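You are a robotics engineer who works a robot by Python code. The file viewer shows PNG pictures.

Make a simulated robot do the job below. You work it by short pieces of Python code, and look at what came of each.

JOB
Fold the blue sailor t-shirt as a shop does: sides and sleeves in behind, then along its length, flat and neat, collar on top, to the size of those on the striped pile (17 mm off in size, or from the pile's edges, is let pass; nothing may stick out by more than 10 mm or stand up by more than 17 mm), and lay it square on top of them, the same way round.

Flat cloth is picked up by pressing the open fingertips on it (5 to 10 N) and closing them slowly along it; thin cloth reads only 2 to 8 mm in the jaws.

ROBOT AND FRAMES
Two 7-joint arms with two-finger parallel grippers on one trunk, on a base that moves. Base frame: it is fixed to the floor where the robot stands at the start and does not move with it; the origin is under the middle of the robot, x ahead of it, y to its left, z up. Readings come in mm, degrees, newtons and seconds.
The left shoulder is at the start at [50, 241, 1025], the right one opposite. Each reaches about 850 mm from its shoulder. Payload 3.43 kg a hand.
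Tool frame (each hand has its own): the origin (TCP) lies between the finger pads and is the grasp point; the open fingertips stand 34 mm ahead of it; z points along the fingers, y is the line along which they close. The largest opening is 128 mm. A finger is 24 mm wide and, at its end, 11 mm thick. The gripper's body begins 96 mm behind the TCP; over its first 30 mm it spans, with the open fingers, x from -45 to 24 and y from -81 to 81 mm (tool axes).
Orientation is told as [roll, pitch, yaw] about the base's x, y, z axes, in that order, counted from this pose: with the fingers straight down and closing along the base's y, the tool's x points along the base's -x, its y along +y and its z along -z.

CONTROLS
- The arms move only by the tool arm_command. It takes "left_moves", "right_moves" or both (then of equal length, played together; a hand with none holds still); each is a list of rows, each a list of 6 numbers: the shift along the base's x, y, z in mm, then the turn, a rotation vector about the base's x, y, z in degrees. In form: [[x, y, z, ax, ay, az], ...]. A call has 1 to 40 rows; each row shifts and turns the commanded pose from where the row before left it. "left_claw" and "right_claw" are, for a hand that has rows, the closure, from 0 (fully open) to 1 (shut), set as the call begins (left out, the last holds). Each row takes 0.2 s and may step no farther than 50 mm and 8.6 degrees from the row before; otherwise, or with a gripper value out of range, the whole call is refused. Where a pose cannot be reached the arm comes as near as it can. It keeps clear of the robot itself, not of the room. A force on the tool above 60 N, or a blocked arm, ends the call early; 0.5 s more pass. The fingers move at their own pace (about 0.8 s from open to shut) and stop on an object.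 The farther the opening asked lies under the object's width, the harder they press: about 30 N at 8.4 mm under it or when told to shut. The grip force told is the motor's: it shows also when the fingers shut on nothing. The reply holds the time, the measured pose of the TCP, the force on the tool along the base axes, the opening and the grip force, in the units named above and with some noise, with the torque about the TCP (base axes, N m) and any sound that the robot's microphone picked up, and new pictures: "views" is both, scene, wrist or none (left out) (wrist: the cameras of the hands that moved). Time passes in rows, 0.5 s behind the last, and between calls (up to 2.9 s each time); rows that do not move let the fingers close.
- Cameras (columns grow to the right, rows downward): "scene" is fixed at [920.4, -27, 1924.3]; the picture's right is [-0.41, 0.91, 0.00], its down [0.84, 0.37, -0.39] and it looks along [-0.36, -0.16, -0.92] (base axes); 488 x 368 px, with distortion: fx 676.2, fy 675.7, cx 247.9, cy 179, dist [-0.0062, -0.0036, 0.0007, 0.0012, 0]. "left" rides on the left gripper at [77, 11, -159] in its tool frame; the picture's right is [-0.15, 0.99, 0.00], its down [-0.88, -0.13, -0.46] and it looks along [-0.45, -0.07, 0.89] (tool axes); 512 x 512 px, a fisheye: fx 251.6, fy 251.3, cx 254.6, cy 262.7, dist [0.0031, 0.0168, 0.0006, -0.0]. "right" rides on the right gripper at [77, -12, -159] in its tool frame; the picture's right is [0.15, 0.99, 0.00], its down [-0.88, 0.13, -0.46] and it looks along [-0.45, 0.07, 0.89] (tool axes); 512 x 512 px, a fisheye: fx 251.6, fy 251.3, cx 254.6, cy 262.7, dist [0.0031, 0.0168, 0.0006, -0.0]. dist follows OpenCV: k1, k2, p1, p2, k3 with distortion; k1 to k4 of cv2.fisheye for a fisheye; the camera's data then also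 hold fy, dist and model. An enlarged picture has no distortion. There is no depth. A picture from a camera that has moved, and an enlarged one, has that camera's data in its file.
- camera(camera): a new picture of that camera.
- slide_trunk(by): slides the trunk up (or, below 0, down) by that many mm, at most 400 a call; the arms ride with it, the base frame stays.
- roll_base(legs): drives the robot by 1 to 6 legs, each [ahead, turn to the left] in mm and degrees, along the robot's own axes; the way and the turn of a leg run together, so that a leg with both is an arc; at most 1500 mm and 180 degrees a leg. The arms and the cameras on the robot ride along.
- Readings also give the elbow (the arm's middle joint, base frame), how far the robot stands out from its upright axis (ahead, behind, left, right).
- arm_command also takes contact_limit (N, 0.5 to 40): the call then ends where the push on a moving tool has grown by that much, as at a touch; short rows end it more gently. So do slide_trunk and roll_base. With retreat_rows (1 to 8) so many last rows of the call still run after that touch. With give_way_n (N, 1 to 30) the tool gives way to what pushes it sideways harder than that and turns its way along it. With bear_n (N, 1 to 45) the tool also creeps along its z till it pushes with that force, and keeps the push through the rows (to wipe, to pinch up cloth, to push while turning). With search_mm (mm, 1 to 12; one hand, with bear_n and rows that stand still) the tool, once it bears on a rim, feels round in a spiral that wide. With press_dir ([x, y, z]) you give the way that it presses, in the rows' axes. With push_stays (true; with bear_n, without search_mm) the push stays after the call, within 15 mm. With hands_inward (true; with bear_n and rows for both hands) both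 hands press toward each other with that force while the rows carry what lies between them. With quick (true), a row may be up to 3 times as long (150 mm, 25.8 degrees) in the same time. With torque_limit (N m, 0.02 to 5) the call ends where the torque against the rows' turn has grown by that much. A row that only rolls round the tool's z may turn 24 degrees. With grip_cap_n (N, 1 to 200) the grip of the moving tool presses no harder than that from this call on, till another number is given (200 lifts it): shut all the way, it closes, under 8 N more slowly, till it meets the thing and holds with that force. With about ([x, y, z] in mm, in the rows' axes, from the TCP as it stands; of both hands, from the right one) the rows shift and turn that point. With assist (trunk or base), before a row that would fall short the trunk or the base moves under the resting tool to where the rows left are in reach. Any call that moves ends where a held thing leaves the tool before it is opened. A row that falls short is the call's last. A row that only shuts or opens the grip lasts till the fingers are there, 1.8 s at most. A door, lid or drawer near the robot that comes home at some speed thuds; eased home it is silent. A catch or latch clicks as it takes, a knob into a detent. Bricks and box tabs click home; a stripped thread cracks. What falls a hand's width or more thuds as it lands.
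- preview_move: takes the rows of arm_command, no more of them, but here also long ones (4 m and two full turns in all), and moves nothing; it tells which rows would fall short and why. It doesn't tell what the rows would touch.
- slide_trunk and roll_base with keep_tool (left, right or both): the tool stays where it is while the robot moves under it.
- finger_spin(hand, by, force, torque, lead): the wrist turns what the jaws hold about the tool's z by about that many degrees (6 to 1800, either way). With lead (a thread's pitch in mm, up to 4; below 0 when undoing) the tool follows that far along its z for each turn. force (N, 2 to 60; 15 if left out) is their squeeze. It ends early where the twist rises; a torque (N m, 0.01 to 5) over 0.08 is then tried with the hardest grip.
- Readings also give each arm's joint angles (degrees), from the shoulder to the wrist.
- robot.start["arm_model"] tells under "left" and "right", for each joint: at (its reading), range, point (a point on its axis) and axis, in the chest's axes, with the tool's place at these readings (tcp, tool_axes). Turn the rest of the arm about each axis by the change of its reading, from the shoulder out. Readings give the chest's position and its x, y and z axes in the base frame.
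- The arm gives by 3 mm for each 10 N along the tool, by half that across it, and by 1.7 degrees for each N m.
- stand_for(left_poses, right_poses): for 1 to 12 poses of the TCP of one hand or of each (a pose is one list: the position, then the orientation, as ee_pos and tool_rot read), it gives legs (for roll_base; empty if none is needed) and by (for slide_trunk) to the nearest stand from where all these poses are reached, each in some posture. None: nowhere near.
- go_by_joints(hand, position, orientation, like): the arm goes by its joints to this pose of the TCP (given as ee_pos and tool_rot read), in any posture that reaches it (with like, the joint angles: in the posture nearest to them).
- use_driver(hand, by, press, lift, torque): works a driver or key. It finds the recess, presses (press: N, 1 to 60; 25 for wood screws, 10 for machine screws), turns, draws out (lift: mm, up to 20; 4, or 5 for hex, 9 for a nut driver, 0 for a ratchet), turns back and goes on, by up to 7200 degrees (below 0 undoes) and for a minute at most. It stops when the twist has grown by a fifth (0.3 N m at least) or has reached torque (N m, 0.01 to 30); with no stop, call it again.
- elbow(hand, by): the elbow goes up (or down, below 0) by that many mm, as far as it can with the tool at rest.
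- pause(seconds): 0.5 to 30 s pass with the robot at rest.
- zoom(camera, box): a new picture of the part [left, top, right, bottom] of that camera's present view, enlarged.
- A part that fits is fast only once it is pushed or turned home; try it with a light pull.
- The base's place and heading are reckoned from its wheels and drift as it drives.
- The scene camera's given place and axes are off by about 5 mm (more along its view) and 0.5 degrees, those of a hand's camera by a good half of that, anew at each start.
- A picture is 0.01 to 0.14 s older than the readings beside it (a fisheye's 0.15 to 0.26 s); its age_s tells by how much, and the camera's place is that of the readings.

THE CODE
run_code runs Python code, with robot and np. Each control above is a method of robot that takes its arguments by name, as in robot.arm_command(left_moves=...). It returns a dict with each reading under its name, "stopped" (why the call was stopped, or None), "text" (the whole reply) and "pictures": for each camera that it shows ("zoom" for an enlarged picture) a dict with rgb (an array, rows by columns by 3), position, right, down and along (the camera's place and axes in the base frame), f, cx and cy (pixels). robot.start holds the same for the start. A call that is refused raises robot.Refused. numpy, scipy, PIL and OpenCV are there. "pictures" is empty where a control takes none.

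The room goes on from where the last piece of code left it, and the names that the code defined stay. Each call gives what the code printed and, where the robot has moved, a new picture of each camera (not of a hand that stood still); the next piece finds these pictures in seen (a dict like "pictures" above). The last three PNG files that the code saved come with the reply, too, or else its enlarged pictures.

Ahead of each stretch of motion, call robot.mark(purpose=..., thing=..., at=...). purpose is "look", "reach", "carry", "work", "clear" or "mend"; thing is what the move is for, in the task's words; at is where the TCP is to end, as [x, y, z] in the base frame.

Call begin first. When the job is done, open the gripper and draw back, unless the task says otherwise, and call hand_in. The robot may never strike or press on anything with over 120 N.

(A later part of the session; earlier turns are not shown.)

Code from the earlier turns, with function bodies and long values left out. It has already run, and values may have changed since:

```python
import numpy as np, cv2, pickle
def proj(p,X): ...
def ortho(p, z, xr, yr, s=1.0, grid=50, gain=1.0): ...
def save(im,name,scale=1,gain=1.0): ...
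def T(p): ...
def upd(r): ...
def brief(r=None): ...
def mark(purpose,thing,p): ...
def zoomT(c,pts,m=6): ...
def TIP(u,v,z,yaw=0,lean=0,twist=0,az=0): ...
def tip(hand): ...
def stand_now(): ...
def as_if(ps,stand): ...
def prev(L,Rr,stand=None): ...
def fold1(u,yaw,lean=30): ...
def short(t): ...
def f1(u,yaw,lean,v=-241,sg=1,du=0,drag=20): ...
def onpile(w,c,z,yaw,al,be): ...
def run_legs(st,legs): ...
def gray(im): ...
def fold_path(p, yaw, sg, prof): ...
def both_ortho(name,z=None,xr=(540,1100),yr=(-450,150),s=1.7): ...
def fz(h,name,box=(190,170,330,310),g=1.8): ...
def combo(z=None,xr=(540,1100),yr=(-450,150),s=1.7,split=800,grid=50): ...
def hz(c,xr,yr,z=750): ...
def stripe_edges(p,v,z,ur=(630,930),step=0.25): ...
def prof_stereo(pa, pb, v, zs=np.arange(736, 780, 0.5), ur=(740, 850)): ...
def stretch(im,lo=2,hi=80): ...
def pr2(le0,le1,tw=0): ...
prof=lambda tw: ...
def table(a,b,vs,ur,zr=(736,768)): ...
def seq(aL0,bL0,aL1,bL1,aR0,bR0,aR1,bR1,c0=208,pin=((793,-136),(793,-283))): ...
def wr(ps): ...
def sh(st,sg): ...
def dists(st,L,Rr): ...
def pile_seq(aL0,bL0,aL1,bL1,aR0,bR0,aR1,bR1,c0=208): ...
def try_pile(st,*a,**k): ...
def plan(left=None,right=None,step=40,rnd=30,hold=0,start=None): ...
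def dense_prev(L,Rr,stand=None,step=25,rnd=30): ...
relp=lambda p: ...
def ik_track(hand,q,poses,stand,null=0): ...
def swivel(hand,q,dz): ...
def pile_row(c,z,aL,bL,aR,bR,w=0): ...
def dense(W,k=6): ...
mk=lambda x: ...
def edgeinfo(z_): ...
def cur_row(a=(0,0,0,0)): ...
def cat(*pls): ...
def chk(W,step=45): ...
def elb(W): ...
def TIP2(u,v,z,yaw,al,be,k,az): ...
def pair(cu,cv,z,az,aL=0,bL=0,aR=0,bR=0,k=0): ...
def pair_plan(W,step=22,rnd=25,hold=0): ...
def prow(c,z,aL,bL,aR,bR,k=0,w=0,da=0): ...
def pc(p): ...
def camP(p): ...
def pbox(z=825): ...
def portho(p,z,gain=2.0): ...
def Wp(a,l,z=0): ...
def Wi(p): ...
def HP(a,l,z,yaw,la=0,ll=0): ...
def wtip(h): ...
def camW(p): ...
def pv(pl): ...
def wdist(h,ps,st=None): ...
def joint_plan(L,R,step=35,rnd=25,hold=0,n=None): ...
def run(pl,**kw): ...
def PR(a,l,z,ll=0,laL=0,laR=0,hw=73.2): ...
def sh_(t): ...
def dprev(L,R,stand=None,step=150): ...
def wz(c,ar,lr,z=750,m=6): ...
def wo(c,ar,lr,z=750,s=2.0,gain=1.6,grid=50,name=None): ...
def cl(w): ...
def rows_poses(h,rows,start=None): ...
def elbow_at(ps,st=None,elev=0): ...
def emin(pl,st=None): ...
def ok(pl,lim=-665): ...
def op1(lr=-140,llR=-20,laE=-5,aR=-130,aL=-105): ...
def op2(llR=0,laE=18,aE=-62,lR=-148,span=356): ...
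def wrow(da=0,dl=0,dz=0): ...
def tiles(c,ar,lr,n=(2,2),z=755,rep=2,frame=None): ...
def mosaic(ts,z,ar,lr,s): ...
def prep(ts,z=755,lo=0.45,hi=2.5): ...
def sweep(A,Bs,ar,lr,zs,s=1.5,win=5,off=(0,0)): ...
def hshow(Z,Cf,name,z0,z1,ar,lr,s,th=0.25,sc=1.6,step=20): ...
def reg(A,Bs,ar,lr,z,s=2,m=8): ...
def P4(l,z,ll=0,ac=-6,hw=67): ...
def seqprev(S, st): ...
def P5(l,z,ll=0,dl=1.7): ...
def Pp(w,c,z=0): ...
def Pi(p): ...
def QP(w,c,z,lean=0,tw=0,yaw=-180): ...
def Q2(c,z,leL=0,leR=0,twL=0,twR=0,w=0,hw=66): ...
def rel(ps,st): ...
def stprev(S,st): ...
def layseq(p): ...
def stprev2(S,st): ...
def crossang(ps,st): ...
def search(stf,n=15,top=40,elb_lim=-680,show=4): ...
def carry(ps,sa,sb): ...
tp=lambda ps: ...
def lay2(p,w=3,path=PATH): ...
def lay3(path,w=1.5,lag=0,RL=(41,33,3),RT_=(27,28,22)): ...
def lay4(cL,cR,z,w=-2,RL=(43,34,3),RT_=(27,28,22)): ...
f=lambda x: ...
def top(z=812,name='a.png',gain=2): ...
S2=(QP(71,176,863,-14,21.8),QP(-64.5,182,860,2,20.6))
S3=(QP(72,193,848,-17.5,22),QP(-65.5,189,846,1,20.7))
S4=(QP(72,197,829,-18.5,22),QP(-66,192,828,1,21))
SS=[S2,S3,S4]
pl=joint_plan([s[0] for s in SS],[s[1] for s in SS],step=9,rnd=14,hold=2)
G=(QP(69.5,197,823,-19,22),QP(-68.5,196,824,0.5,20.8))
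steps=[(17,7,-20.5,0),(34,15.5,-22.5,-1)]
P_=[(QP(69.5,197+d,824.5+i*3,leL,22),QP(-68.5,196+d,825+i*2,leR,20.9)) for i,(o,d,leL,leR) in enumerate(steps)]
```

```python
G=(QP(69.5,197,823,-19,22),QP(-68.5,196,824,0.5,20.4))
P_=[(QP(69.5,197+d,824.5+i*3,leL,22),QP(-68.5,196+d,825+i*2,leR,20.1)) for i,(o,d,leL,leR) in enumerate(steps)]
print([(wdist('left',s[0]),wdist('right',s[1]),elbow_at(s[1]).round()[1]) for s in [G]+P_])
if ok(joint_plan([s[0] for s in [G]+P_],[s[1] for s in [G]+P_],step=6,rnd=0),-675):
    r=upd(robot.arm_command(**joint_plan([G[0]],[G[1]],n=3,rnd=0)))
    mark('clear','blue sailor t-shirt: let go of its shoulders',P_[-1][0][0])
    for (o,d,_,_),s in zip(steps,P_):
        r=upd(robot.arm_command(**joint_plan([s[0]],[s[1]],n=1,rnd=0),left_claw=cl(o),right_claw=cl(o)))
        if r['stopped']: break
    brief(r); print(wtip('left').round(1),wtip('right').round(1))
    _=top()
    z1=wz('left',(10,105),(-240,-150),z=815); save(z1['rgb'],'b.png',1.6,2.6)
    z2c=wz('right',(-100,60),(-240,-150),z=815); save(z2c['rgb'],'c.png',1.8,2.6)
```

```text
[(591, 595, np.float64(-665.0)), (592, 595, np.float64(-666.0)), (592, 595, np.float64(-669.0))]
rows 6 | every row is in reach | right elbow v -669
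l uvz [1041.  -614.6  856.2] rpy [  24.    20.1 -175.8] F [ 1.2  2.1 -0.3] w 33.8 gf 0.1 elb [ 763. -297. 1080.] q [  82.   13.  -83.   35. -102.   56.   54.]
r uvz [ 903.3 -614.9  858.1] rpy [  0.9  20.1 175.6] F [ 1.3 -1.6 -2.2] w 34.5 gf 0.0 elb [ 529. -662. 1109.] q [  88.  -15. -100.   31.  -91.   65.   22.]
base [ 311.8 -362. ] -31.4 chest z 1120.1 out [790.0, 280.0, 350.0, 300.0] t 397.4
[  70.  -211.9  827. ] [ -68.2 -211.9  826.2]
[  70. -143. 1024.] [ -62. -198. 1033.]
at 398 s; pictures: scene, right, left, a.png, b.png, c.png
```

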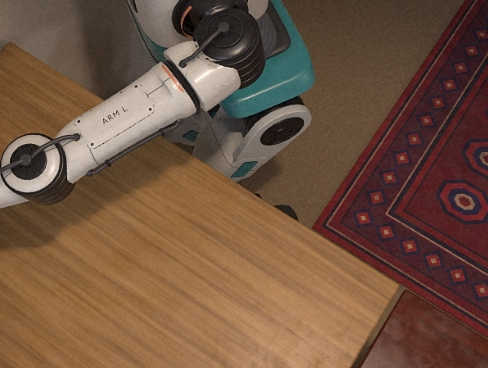

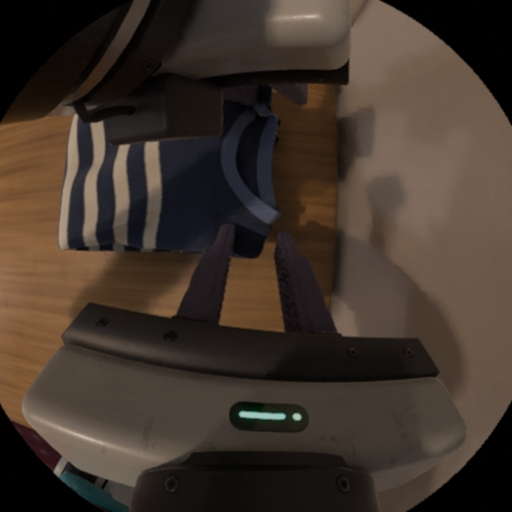

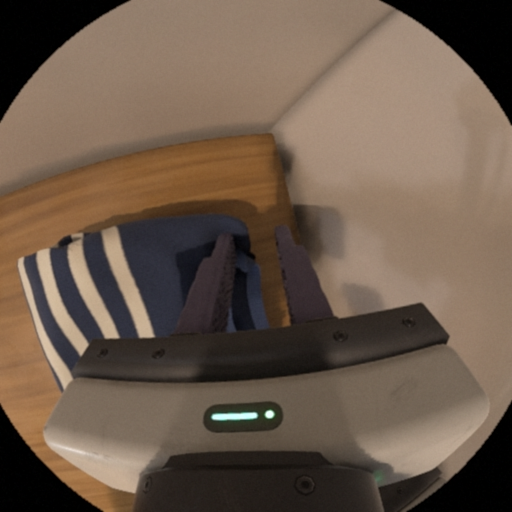

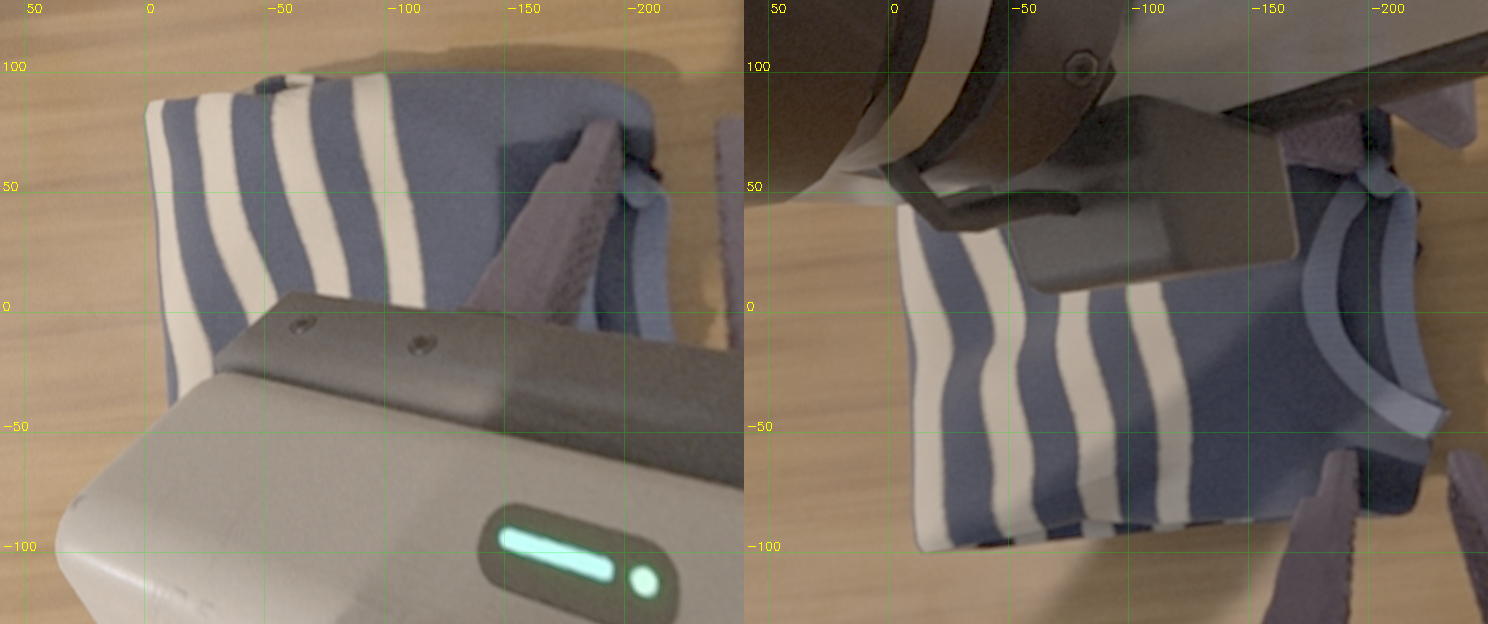

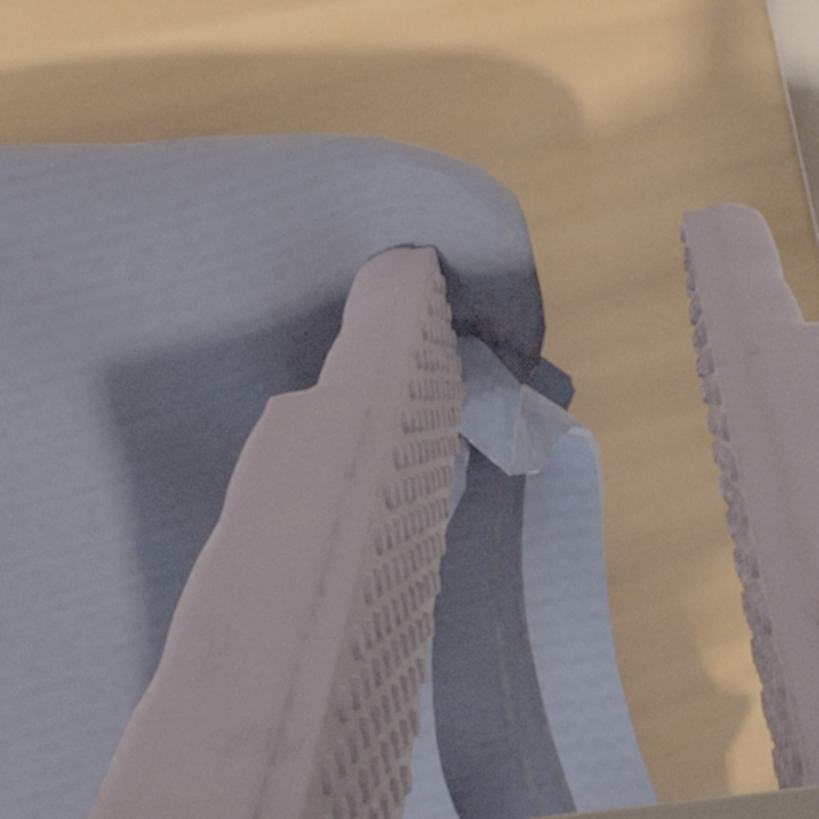

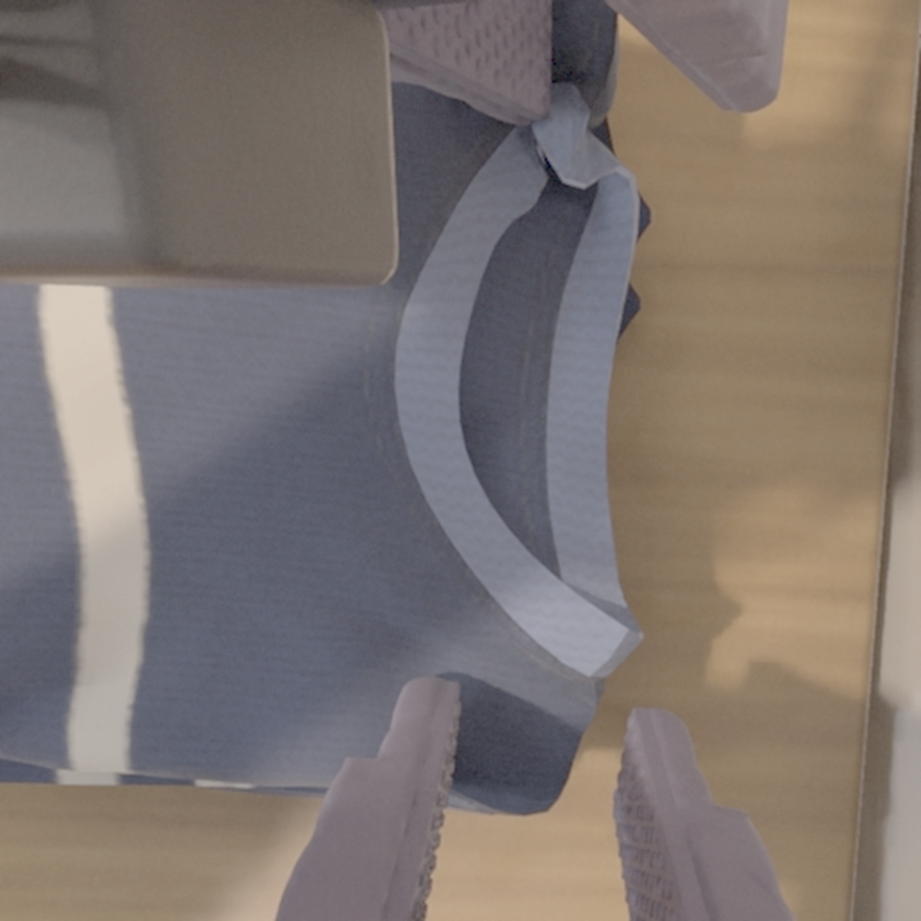

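```python
st=stand_now()
for le in(-25,-15,-8,0):
    print('L',le,[(tw,wdist('left',QP(114,60,803,le,tw)),wdist('left',QP(118,60,880,le,tw))) for tw in(10,14,18,22)])
for le in(15,20,25,30):
    print('R',le,[(tw,wdist('right',QP(-104,32,800,le,tw)),wdist('right',QP(-122,32,880,le,tw)),round(crossang(QP(-104,32,800,le,tw),st)),round(elbow_at(QP(-122,32,880,le,tw))[1])) for tw in(6,10,14)])
```

```text
L -25 [(10, 623, 622), (14, 606, 605), (18, 590, 588), (22, 574, 571)]
L -15 [(10, 632, 633), (14, 615, 616), (18, 599, 599), (22, 584, 583)]
L -8 [(10, 641, 643), (14, 624, 626), (18, 608, 609), (22, 593, 593)]
L 0 [(10, 654, 656), (14, 637, 639), (18, 621, 622), (22, 606, 606)]
R 15 [(6, 641, 621, 40, -547), (10, 623, 603, 40, -595), (14, 606, 585, 41, -631)]
R 20 [(6, 637, 616, 38, -558), (10, 619, 598, 38, -620), (14, 602, 580, 39, -650)]
R 25 [(6, 634, 612, 36, -568), (10, 616, 594, 36, -640), (14, 599, 576, 37, -668)]
R 30 [(6, 633, 609, 34, -607), (10, 615, 591, 34, -656), (14, 598, 573, 35, -682)]
at 398 s; pictures: none, as the robot has not moved
```

```python
A1=(QP(68,207,858,-21,21.5),QP(-70,208,858,0,19))
A2=(QP(92,140,885,-17,20.5),QP(-97,125,885,11,13.5))
A3=(QP(116,66,875,-14,20.5),QP(-118,36,875,24,11))
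SS=[A1,A2,A3]
print([(wdist('left',s[0]),wdist('right',s[1]),elbow_at(s[1]).round()[1]) for s in SS])
pl=joint_plan([s[0] for s in SS],[s[1] for s in SS],step=24,rnd=22,hold=1)
if ok(pl,-675):
    mark('reach','sides of the blue sailor t-shirt, to square them',A3[0][0])
    r=run(pl)
    _=top(z=815)
```

```text
[(590, 597, np.float64(-665.0)), (591, 598, np.float64(-646.0)), (590, 593, np.float64(-640.0))]
rows 12 | right hand would fall short: row 6, 7, 9, 10, 11 (row 6: the arm would meet the robot's body; short by 21.0 mm and 3.0 degrees; no clear posture reaches the last pose from here; it does with the base 100.0 mm ahead and 0.0 to the left; it does with the tool turned by [7.0, -13.0, -2.0] degrees about the base axes; with assist th | right elbow v -669
at 398 s; pictures: scene
```

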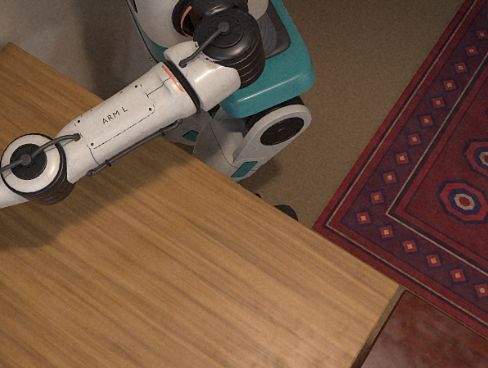

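```python
for (le2,tw2),(le3,tw3),(le4,tw4) in [((13,16),(26,13.5),(27,18)),((15,15.5),(29,13),(30,17)),((16,15),(32,12),(33,16))]:
    A2=(QP(92,140,885,-17,20.5),QP(-97,125,885,le2,tw2))
    A3=(QP(116,66,875,-14,20.5),QP(-118,36,875,le3,tw3))
    A4=(QP(116,66,806,-14,21.5),QP(-118,30,802,le4,tw4-3))
    A5=(QP(104,66,806,-14,20),QP(-103,30,802,le4,tw4))
    SS=[A1,A2,A3,A4,A5]
    print([(wdist('left',s[0]),wdist('right',s[1]),elbow_at(s[1]).round()[1]) for s in SS])
    ok(joint_plan([s[0] for s in SS],[s[1] for s in SS],step=18,rnd=5),-675)
```

```text
[(590, 597, np.float64(-665.0)), (591, 586, np.float64(-674.0)), (590, 581, np.float64(-665.0)), (590, 581, np.float64(-664.0)), (585, 583, np.float64(-659.0))]
rows 19 | every row is in reach | right elbow v -674
[(590, 597, np.float64(-665.0)), (591, 587, np.float64(-676.0)), (590, 581, np.float64(-671.0)), (590, 584, np.float64(-665.0)), (585, 586, np.float64(-661.0))]
rows 19 | every row is in reach | right elbow v -676
[(590, 597, np.float64(-665.0)), (591, 589, np.float64(-675.0)), (590, 584, np.float64(-673.0)), (590, 588, np.float64(-665.0)), (585, 590, np.float64(-661.0))]
rows 19 | every row is in reach | right elbow v -676
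at 398 s; pictures: scene
```

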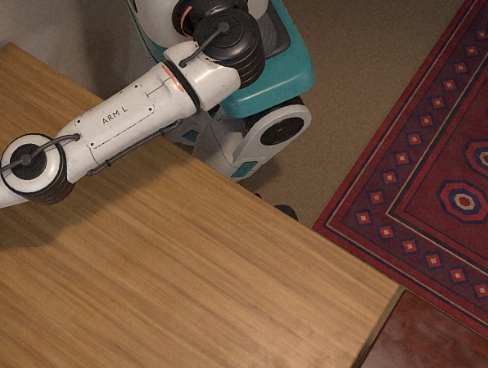

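```python
A2=(QP(92,140,885,-17,20.5),QP(-97,125,885,13,15.7))
A3=(QP(116,66,875,-14,20.5),QP(-118,36,875,26,13.5))
SS=[A1,A2,A3]
pl=joint_plan([s[0] for s in SS],[s[1] for s in SS],step=22,rnd=20,hold=1)
if ok(pl,-676):
    mark('reach','sides of the blue sailor t-shirt, to square them',A3[0][0])
    r=run(pl)
    pL,pR=top(z=815)
```

```text
rows 13 | every row is in reach | right elbow v -671
l uvz [1099.7 -477.6  905.8] rpy [  15.2   19.7 -179.9] F [-0.8  1.8  0.6] w 33.8 gf 0.0 elb [ 785. -233. 1111.] q [ 88.  26. -82.  36. -98.  68.  39.]
r uvz [ 870.4 -450.2  904.8] rpy [-26.6  12.  169. ] F [-1.  -1.1 -2.7] w 34.5 gf 0.1 elb [ 529. -661. 1109.] q [ 88. -15. -87.  42. -79.  66.  31.]
base [ 311.8 -362. ] -31.4 chest z 1120.1 out [770.0, 280.0, 420.0, 300.0] t 400.5
tips W [116.4 -66.5 874.9] [-118.2  -35.5  875.1]
[ 122.  -26. 1079.] [ -89. -116. 1065.]
at 401 s; pictures: scene, right, left, a.png
```

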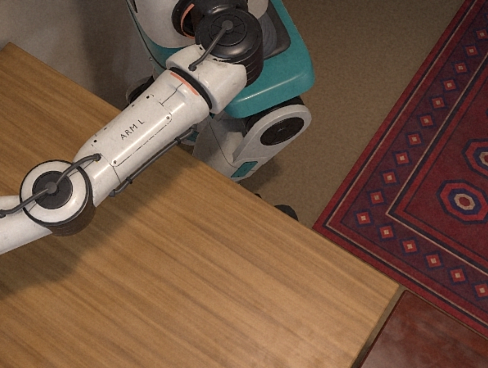

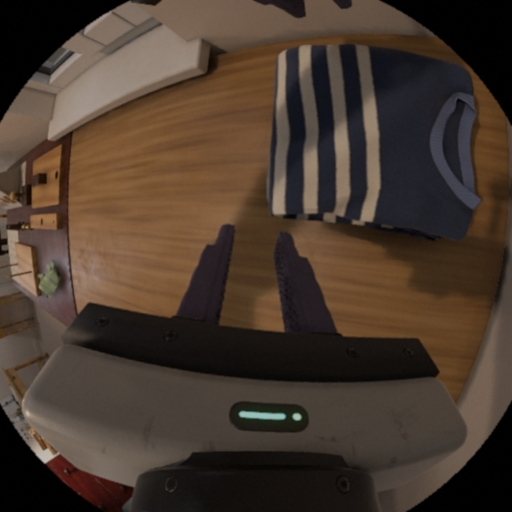

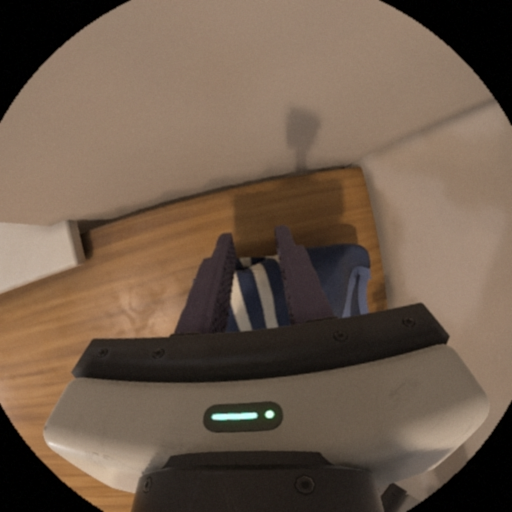

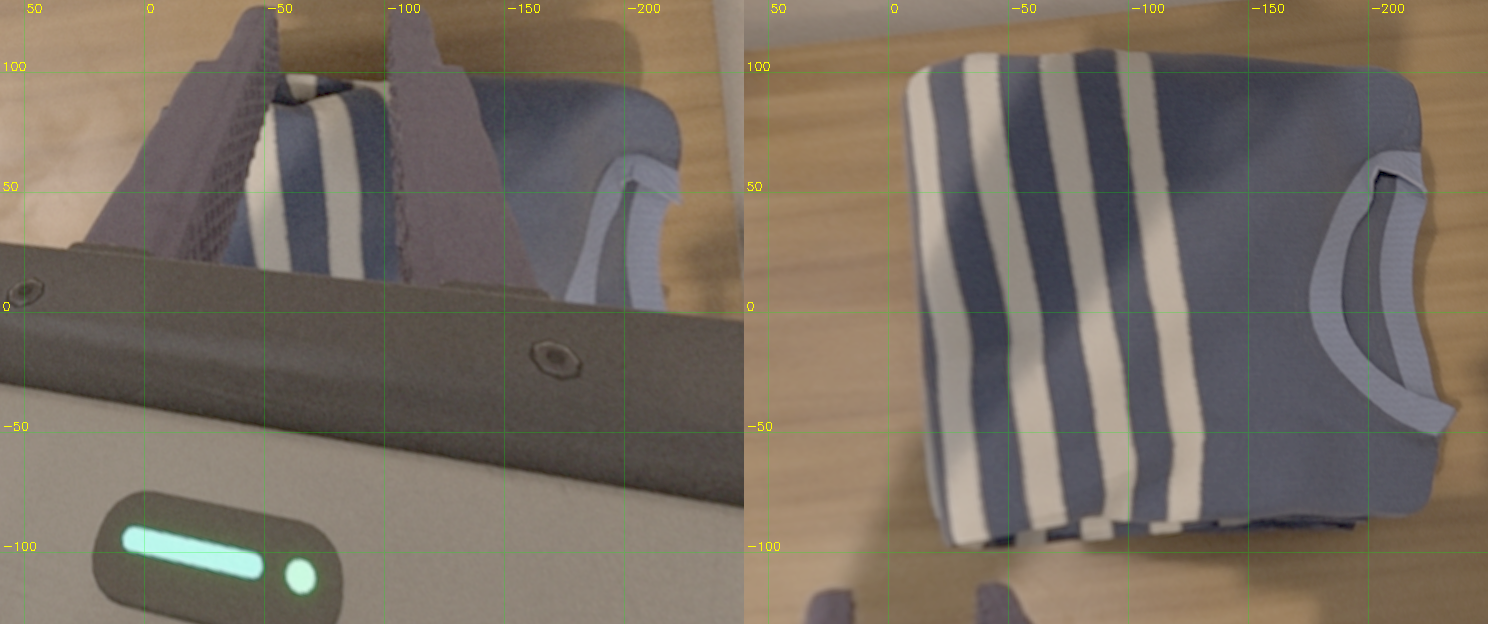

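```python
TA=tiles('right',(-110,110),(-245,10),n=(2,3),z=825,rep=2); prep(TA,825)
TL=tiles('left',(15,110),(-235,-40),n=(1,2),z=825,rep=2); prep(TL,825)
print(len(TA),len(TL))
zf=wz('right',(-105,105),(-60,10),z=820); save(zf['rgb'],'a.png',2,2.0)
zn=wz('right',(-110,-60),(-130,0),z=815); save(zn['rgb'],'b.png',1.8,2.2)
zl=wz('left',(70,110),(-110,-40),z=815); save(zl['rgb'],'c.png',1.5,2.2)
```

```text
6 2
at 401 s; pictures: a.png, b.png, c.png
```

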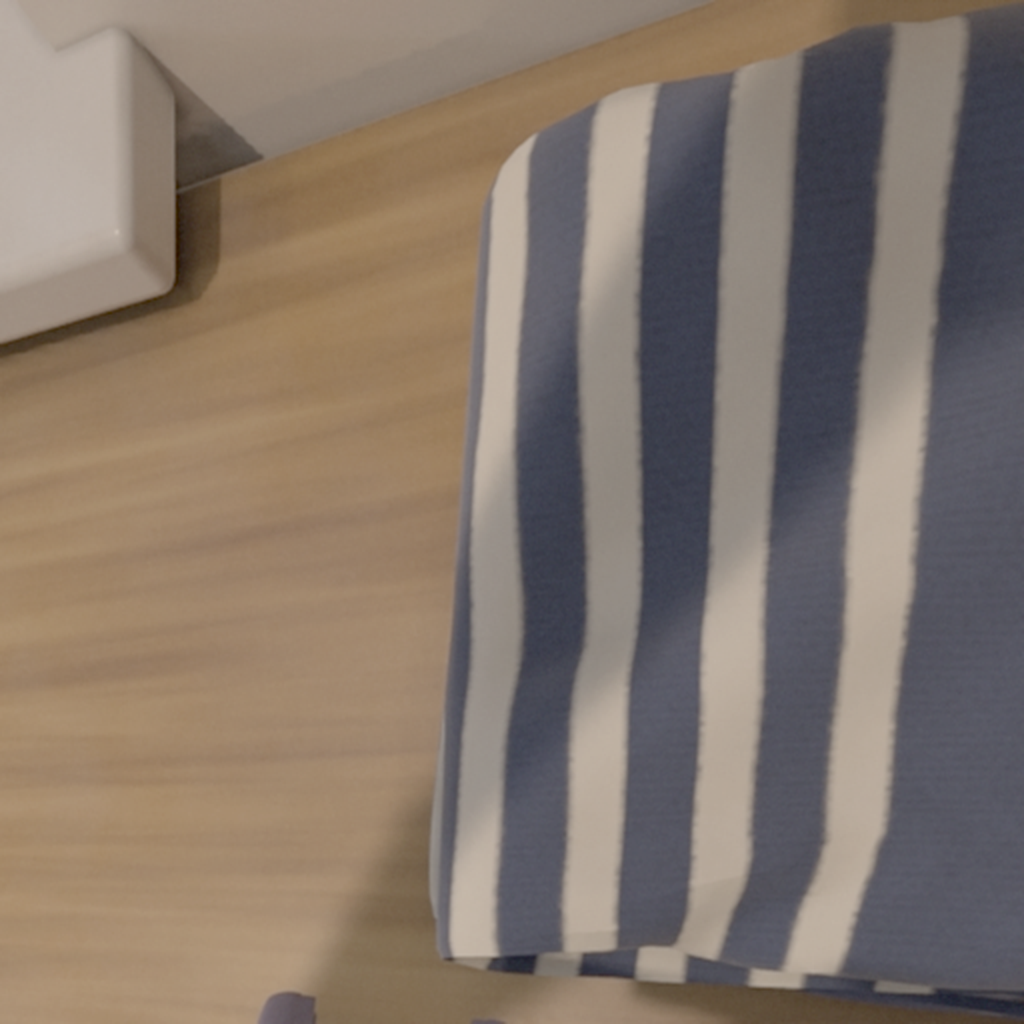

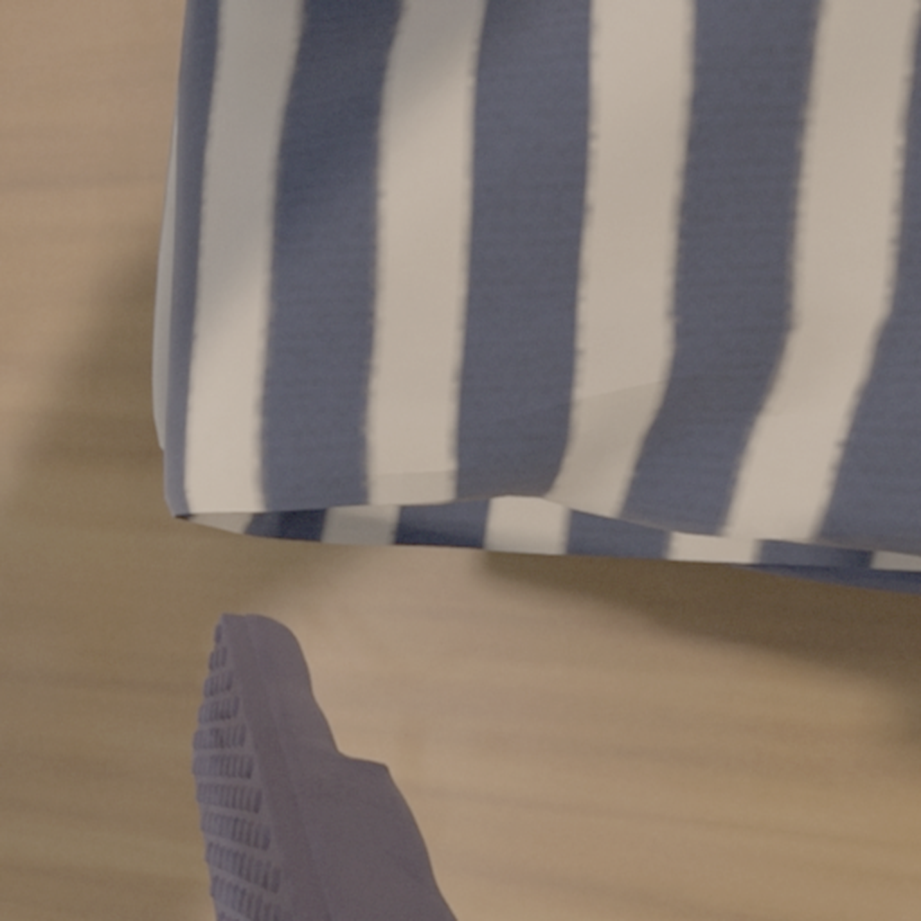

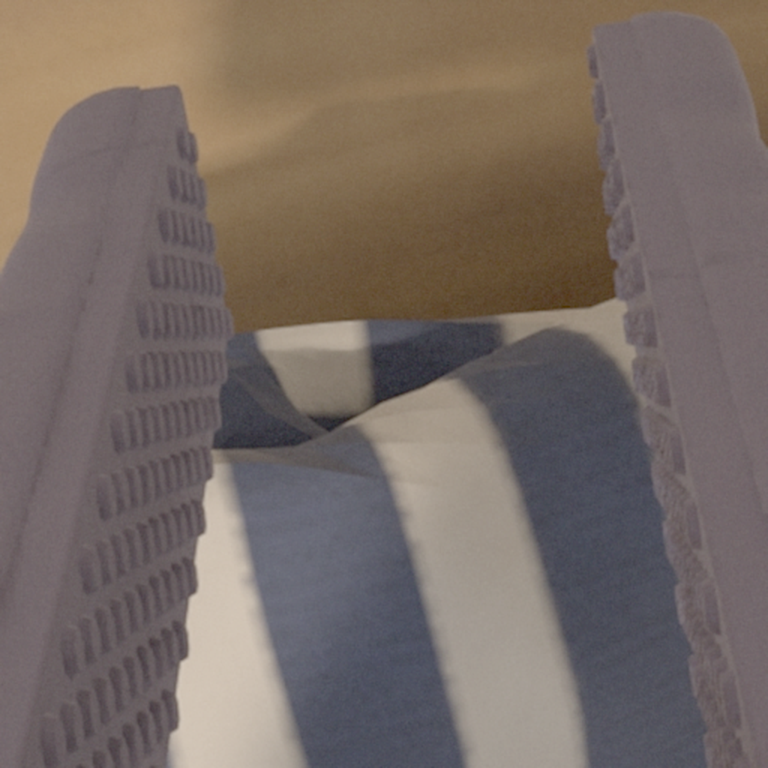

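```python
pL0,pR0=_
print(pL0['position'],pR0['position'],pL['position'],pR['position'])
from scipy.ndimage import gaussian_filter1d as g1
def line(p,w,z,cs):
    P=np.stack([np.full_like(cs,w),-cs,np.full_like(cs,z)],-1)
    acc=0
    for dw in(-1,0,1):
        uv=proj(p,P+[dw,0,0]).astype(np.float32)
        acc=acc+cv2.remap(p['rgb'],uv[None,:,0],uv[None,:,1],cv2.INTER_LINEAR)[0].astype(float)
    return acc/3
def edges_c(p,w,z,c0=-10,c1=150):
    cs=np.arange(c0,c1,0.25); v=line(p,w,z,cs); s=g1((v[:,0]-v[:,2])/(v.sum(1)+30)+0.0,2)
    lum=g1(np.log(v[:,0]+5),2); d=np.gradient(lum); out=[]
    for i in range(4,len(cs)-4):
        if abs(d[i])>0.035 and abs(d[i])==np.abs(d[max(0,i-10):i+11]).max(): out.append((cs[i],int(np.sign(d[i]))))
    return out
def stripe_h(pa,pb,w,nmax=8):
    res=[]
    E={z:(edges_c(pa,w,z)[::-1],edges_c(pb,w,z)[::-1]) for z in(812,826,840)}
    for k in range(nmax):
        try:
            ca=np.array([E[z][0][k][0] for z in E]); cb=np.array([E[z][1][k][0] for z in E])
            if len({E[z][j][k][1] for z in E for j in(0,1)})>1: break
            m=np.polyfit(list(E),ca-cb,1); z=-m[1]/m[0]; res.append((round(float(np.polyval(np.polyfit(list(E),ca,1),z))),round(float(z-799))))
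        except IndexError: break
    return res[::-1]
print('right/right')
for w in range(0,-90,-10): print(w,stripe_h(pR,pR0,float(w)))
print('right now / left before')
for w in range(80,10,-10): print(w,stripe_h(pR,pL0,float(w)))
```

```text
[  70.16564107 -143.10359792 1023.8       ] [ -62.20767398 -198.2516302  1033.3       ] [ 122.20710398  -26.314317   1079.2       ] [ -88.57699985 -116.45732323 1064.7       ]
right/right
0 [(22, 30), (37, 32), (51, 27), (66, 27), (80, 29), (94, 33), (109, 36), (123, 36)]
-10 [(23, 29), (38, 30), (52, 26), (67, 29), (82, 33), (96, 37), (111, 37), (125, 33)]
-20 [(24, 28), (39, 29), (54, 29), (68, 33), (84, 37), (98, 38), (113, 33), (126, 28)]
-30 [(25, 30), (40, 33), (55, 36), (70, 38), (86, 38), (100, 35), (114, 29), (128, 24)]
-40 [(27, 32), (42, 38), (57, 38), (72, 39), (87, 34), (101, 29), (116, 26), (130, 24)]
-50 [(28, 34), (43, 39), (59, 38), (73, 36), (88, 31), (102, 29), (117, 27), (131, 26)]
-60 [(30, 36), (45, 41), (60, 37), (74, 35), (89, 32), (104, 32), (118, 30), (131, 26)]
-70 [(32, 37), (46, 43), (61, 39), (76, 38), (92, 37), (104, 32), (117, 26), (130, 26)]
-80 [(33, 39), (48, 43), (63, 42), (77, 39), (92, 33), (102, 26), (116, 25), (130, 26)]
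right now / left before
80 [(25, 49), (28, 46), (42, 49), (55, 51), (69, 52), (83, 53), (97, 53), (110, 51)]
70 [(17, 35), (29, 44), (43, 48), (55, 50), (71, 53), (84, 52), (99, 49), (112, 47)]
60 [(174, -708)]
50 [(163, -561)]
40 [(172, -649)]
30 []
20 [(21, 35), (34, 40), (48, 38), (63, 36), (77, 34), (91, 35), (106, 36), (120, 39)]
at 401 s; pictures: none, as the robot has not moved
```

```python
def lowest(ps,o=0):
    p,R=ps; P=np.array([Wi(p+R@np.array([x,y,34])) for x in(-12,12) for y in(-o/2-11,o/2+11)]); return P[P[:,2].argmin()].round(1)
le,tw=27,26.5
B1=QP(-75,38,868,le,21.5); B2=QP(-56,40,852,le,25); B3=QP(-55,40,817,le,tw); B4=QP(-53.5,33,817,le+1.5,tw)
for b in(B1,B2,B3,B4): print(wdist('right',b),lowest(b),elbow_at(b).round()[1])
pl=joint_plan(None,[B1,B2,B3,B4],step=14,rnd=6)
if ok(pl,-676):
    mark('work','blue sailor t-shirt: ease its near side back square with the pile',B4[0])
    r=run(joint_plan(None,[B1,B2,B3],step=16,rnd=16,hold=2),right_claw=1)
    q0,i0=wo('right',(-130,130),(-250,40),z=812,s=2.6,gain=2)
    if not r['stopped']:
        r=run(joint_plan(None,[B4],n=4,rnd=0,hold=1))
        q1,i1=wo('right',(-130,130),(-250,40),z=812,s=2.6,gain=2)
        save(np.hstack([i0,i1]),'a.png'); print(q0['position'],q1['position'])
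```

```text
588 [-86.2 -45.8 859.1] -654.0
593 [-66.9 -47.5 842.5] -644.0
593 [-65.7 -47.4 807.2] -644.0
595 [-64.2 -40.1 807. ] -639.0
rows 10 | right hand would fall short: row 5, 6, 10 (row 5: the arm would meet the robot's body; short by 7.0 mm and 1.0 degrees; the last pose is in reach with the trunk moved by -100.0 mm; with assist the robot looks for a place from which the rows are in reach) | right elbow v -664
at 401 s; pictures: scene
```

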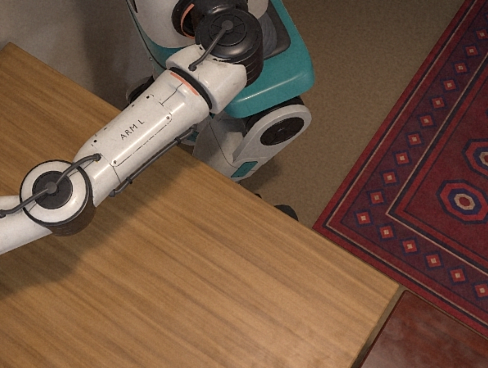

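```python
le,tw=29,28
B1=QP(-80,38,868,le-1,21.5); B2=QP(-60,40,852,le,26.5); B3=QP(-59,40,818,le,tw); B4=QP(-57.5,33,818.3,le+1.5,tw+0.5); B5=QP(-56,24,818.6,le+3.5,tw+1)
for b in(B1,B2,B3,B4,B5): print(wdist('right',b),lowest(b),elbow_at(b).round()[1])
pl=joint_plan(None,[B1,B2,B3,B4,B5],step=12,rnd=6)
if ok(pl,-676):
    mark('work','blue sailor t-shirt: ease its near side back square with the pile',B5[0])
    r=run(joint_plan(None,[B1,B2,B3],step=16,rnd=16,hold=2),right_claw=1)
    q0,i0=wo('right',(-130,130),(-250,40),z=812,s=2.6,gain=2)
    if not r['stopped']:
        r=run(joint_plan(None,[B4],n=4,rnd=0,hold=1))
        q1,i1=wo('right',(-130,130),(-250,40),z=812,s=2.6,gain=2)
        save(np.hstack([i0,i1]),'a.png'); print(q0['position'],q1['position'])
```

```text
583 [-91.2 -45.6 859. ] -665.0
583 [-70.7 -47.  842. ] -665.0
583 [-69.6 -46.9 807.7] -664.0
583 [-68.  -39.6 807.8] -662.0
584 [-66.5 -30.2 807.8] -660.0
rows 13 | every row is in reach | right elbow v -666
l uvz [1099.5 -477.7  906.1] rpy [  15.1   19.8 -179.9] F [-0.8  1.6  0.4] w 33.8 gf 0.0 elb [ 785. -233. 1111.] q [ 88.  26. -82.  36. -98.  68.  39.]
r uvz [ 921.2 -458.4  846.3] rpy [-32.2  24.4 160.9] F [-1.8 -0.3  1.1] w 0.0 gf 12.4 elb [ 524. -660. 1065.] q [ 79. -15. -91.  41. -87.  45.  32.]
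base [ 311.8 -362. ] -31.4 chest z 1120.2 out [770.0, 280.0, 420.0, 300.0] t 402.7
tips W [116.3 -66.5 875.2] [-58.7 -39.5 820.1]
l uvz [1099.3 -477.9  906.3] rpy [  15.1   19.8 -179.9] F [-0.8  1.5  0.5] w 33.8 gf 0.1 elb [ 785. -233. 1111.] q [ 88.  26. -82.  36. -98.  68.  39.]
r uvz [ 923.2 -455.1  845.4] rpy [-33.5  24.5 160.1] F [-1.9 -3.9  2.2] w 0.0 gf 12.7 elb [ 525. -658. 1062.] q [ 79. -16. -91.  40. -87.  44.  32.]
base [ 311.8 -362. ] -31.4 chest z 1120.2 out [770.0, 280.0, 420.0, 300.0] t 403.9
tips W [116.2 -66.8 875.4] [-56.8 -35.5 819.6]
[ -81.96033912 -130.75102117 1005.7       ] [ -81.749704 -129.972797 1003.3     ]
at 404 s; pictures: scene, right, a.png
```

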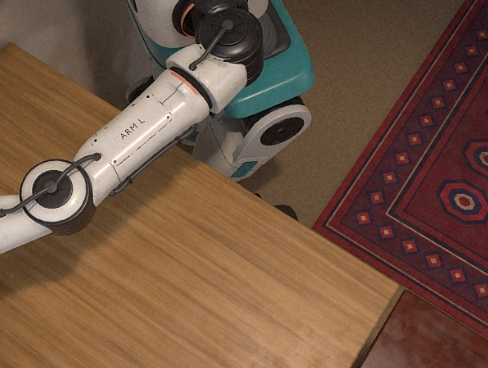

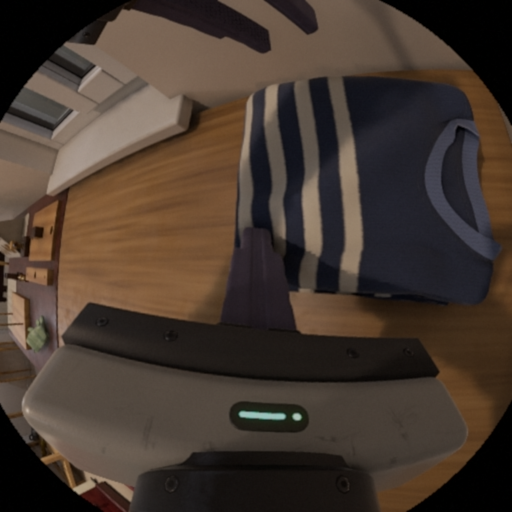

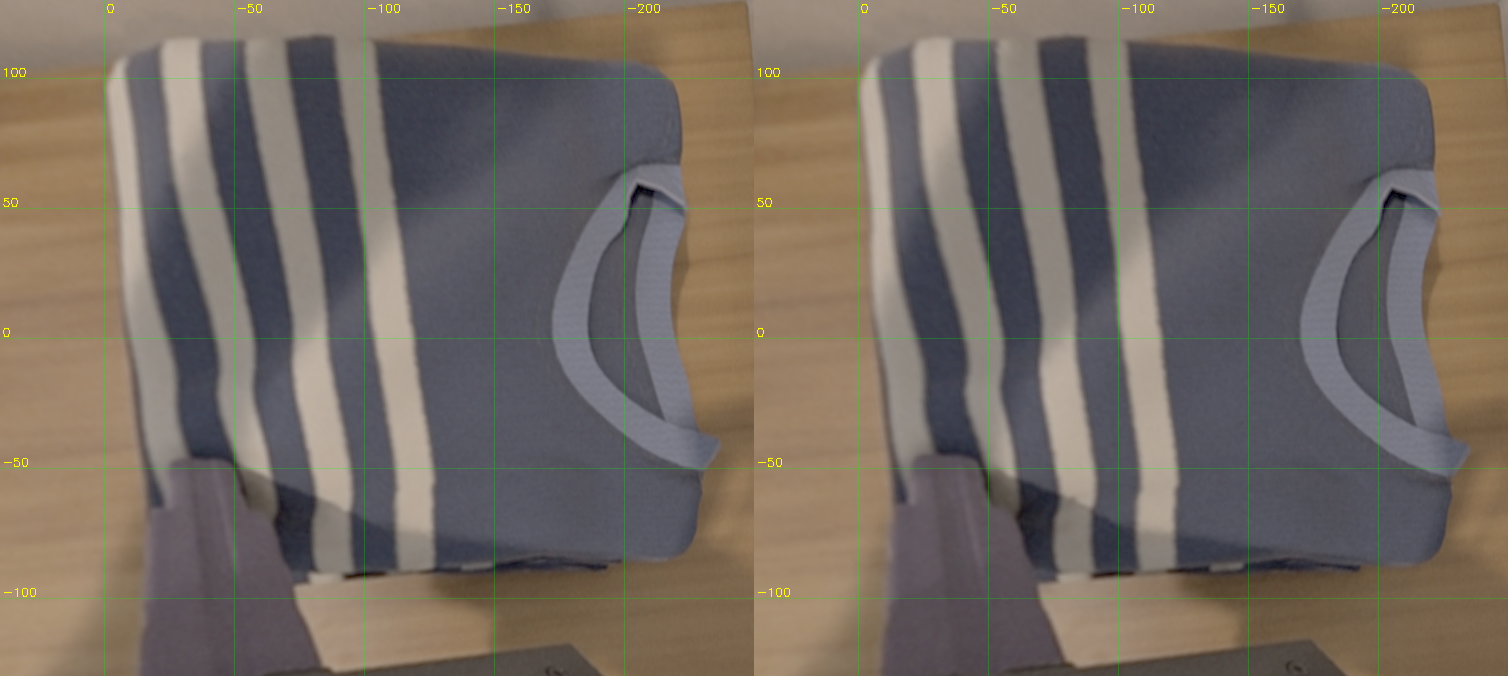

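```python
B5=QP(-55.5,28,819.3,le+3,tw+1)
pl=joint_plan(None,[B5],n=5,rnd=0,hold=1)
if ok(pl,-676):
    r=run(pl)
    q2,i2=wo('right',(-130,130),(-250,40),z=812,s=2.6,gain=2)
    save(np.hstack([i1,i2]),'a.png'); print(q2['position'])
    save(np.vstack([ortho(q,805,(-105,-70),(-235,-55),5,10,2.4) for q in(q0,q1,q2)]),'b.png')
```

```text
rows 6 | every row is in reach | right elbow v -663
l uvz [1099.2 -477.7  906.6] rpy [  15.1   19.8 -179.9] F [-0.8  1.6  0.5] w 33.8 gf 0.1 elb [ 785. -233. 1111.] q [ 88.  26. -82.  36. -98.  68.  39.]
r uvz [ 925.  -449.1  844.9] rpy [-35.6  24.7 158.7] F [-2.5 -3.5  1.6] w 0.0 gf 12.4 elb [ 524. -658. 1058.] q [ 78. -15. -90.  41. -87.  42.  32.]
base [ 311.8 -362. ] -31.4 chest z 1120.2 out [770.0, 280.0, 420.0, 300.0] t 405.4
tips W [116.  -66.6 875.7] [-55.1 -28.7 819.8]
[ -83.09551721 -128.77330261 1000.1       ]
at 406 s; pictures: scene, right, a.png, b.png
```

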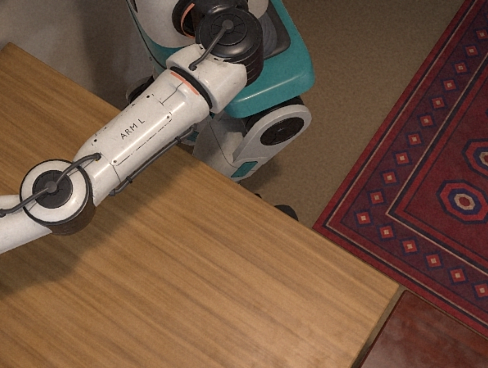

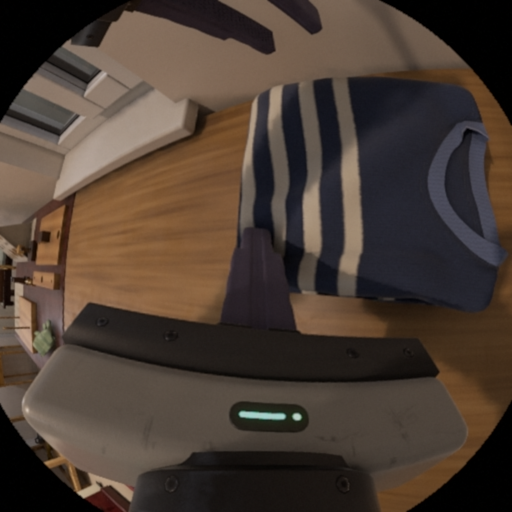

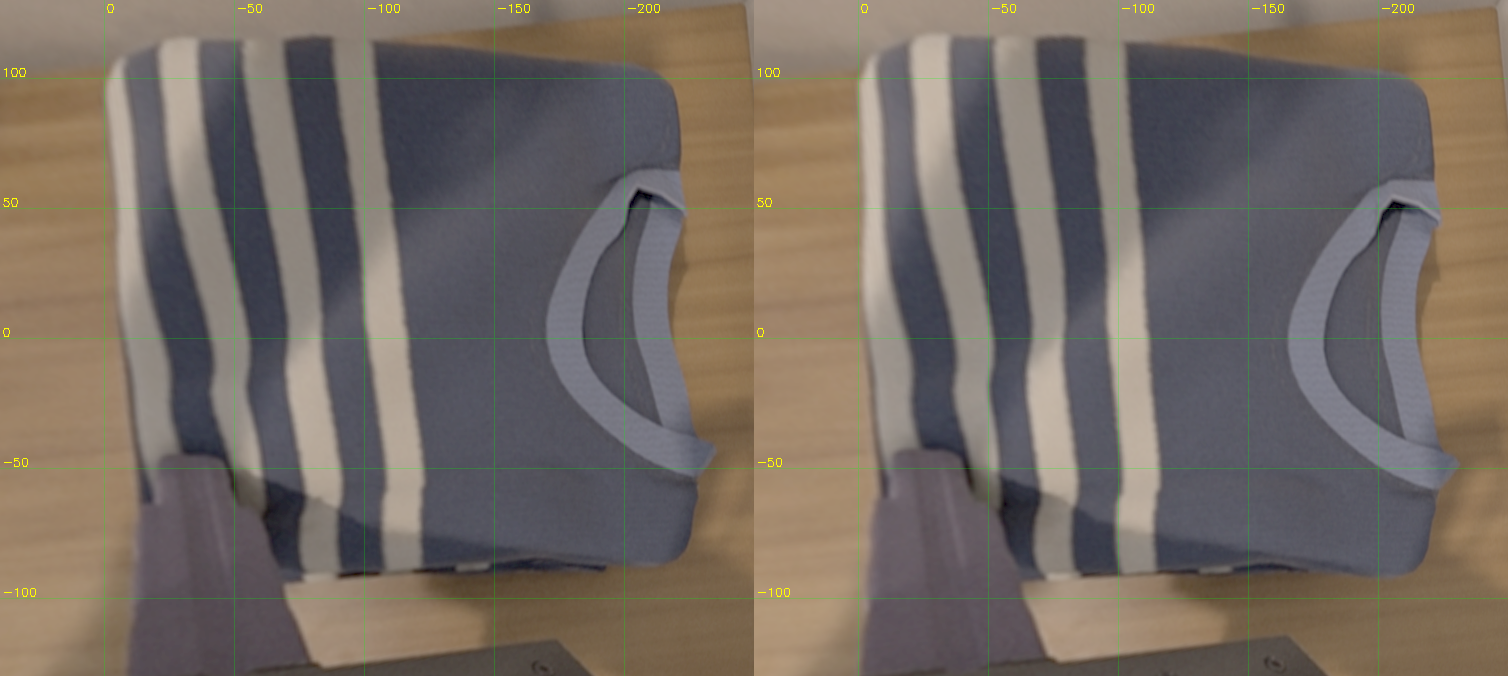

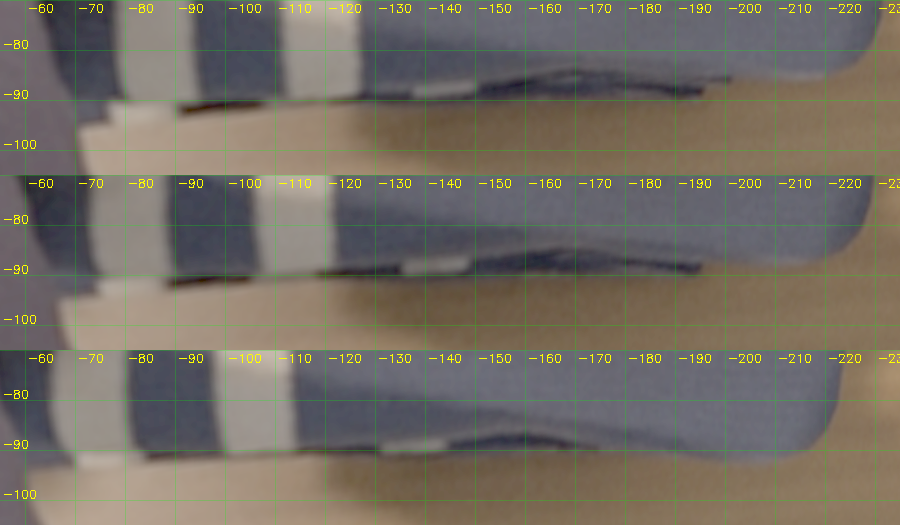

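```python
C1=QP(-58,29,850,31.5,27); C2=QP(-85,32,872,29,20); C3=QP(-114,34,872,26.5,14.5)
pl=joint_plan(None,[C1,C2,C3],step=18,rnd=16,hold=1)
if ok(pl,-676):
    mark('reach','near side of the blue sailor t-shirt, to pat it in',C3[0])
    r=run(pl)
    pL,pR=top(z=815)
    TA=tiles('right',(-110,115),(-245,10),n=(2,3),z=825,rep=2); prep(TA,825)
    TT=tiles('right',(-60,100),(30,130),n=(1,1),z=741,rep=3); prep(TT,741)
```

```text
rows 8 | every row is in reach | right elbow v -666
l uvz [1099.8 -477.5  905.9] rpy [  15.1   19.8 -179.9] F [-0.8  1.7  0.6] w 33.8 gf 0.1 elb [ 785. -233. 1111.] q [ 88.  26. -82.  36. -98.  68.  39.]
r uvz [ 873.7 -446.5  898.9] rpy [-27.5  12.4 168.8] F [-3.8 -0.1 -2.3] w 0.0 gf 12.2 elb [ 530. -658. 1104.] q [ 87. -16. -87.  41. -79.  65.  30.]
base [ 311.8 -361.9] -31.4 chest z 1120.1 out [770.0, 280.0, 420.0, 300.0] t 407.4
tips W [116.6 -66.3 875. ] [-114.9  -31.2  869.4]
[ 122.  -26. 1080.] [ -87. -115. 1058.]
at 407 s; pictures: scene, right, a.png
```

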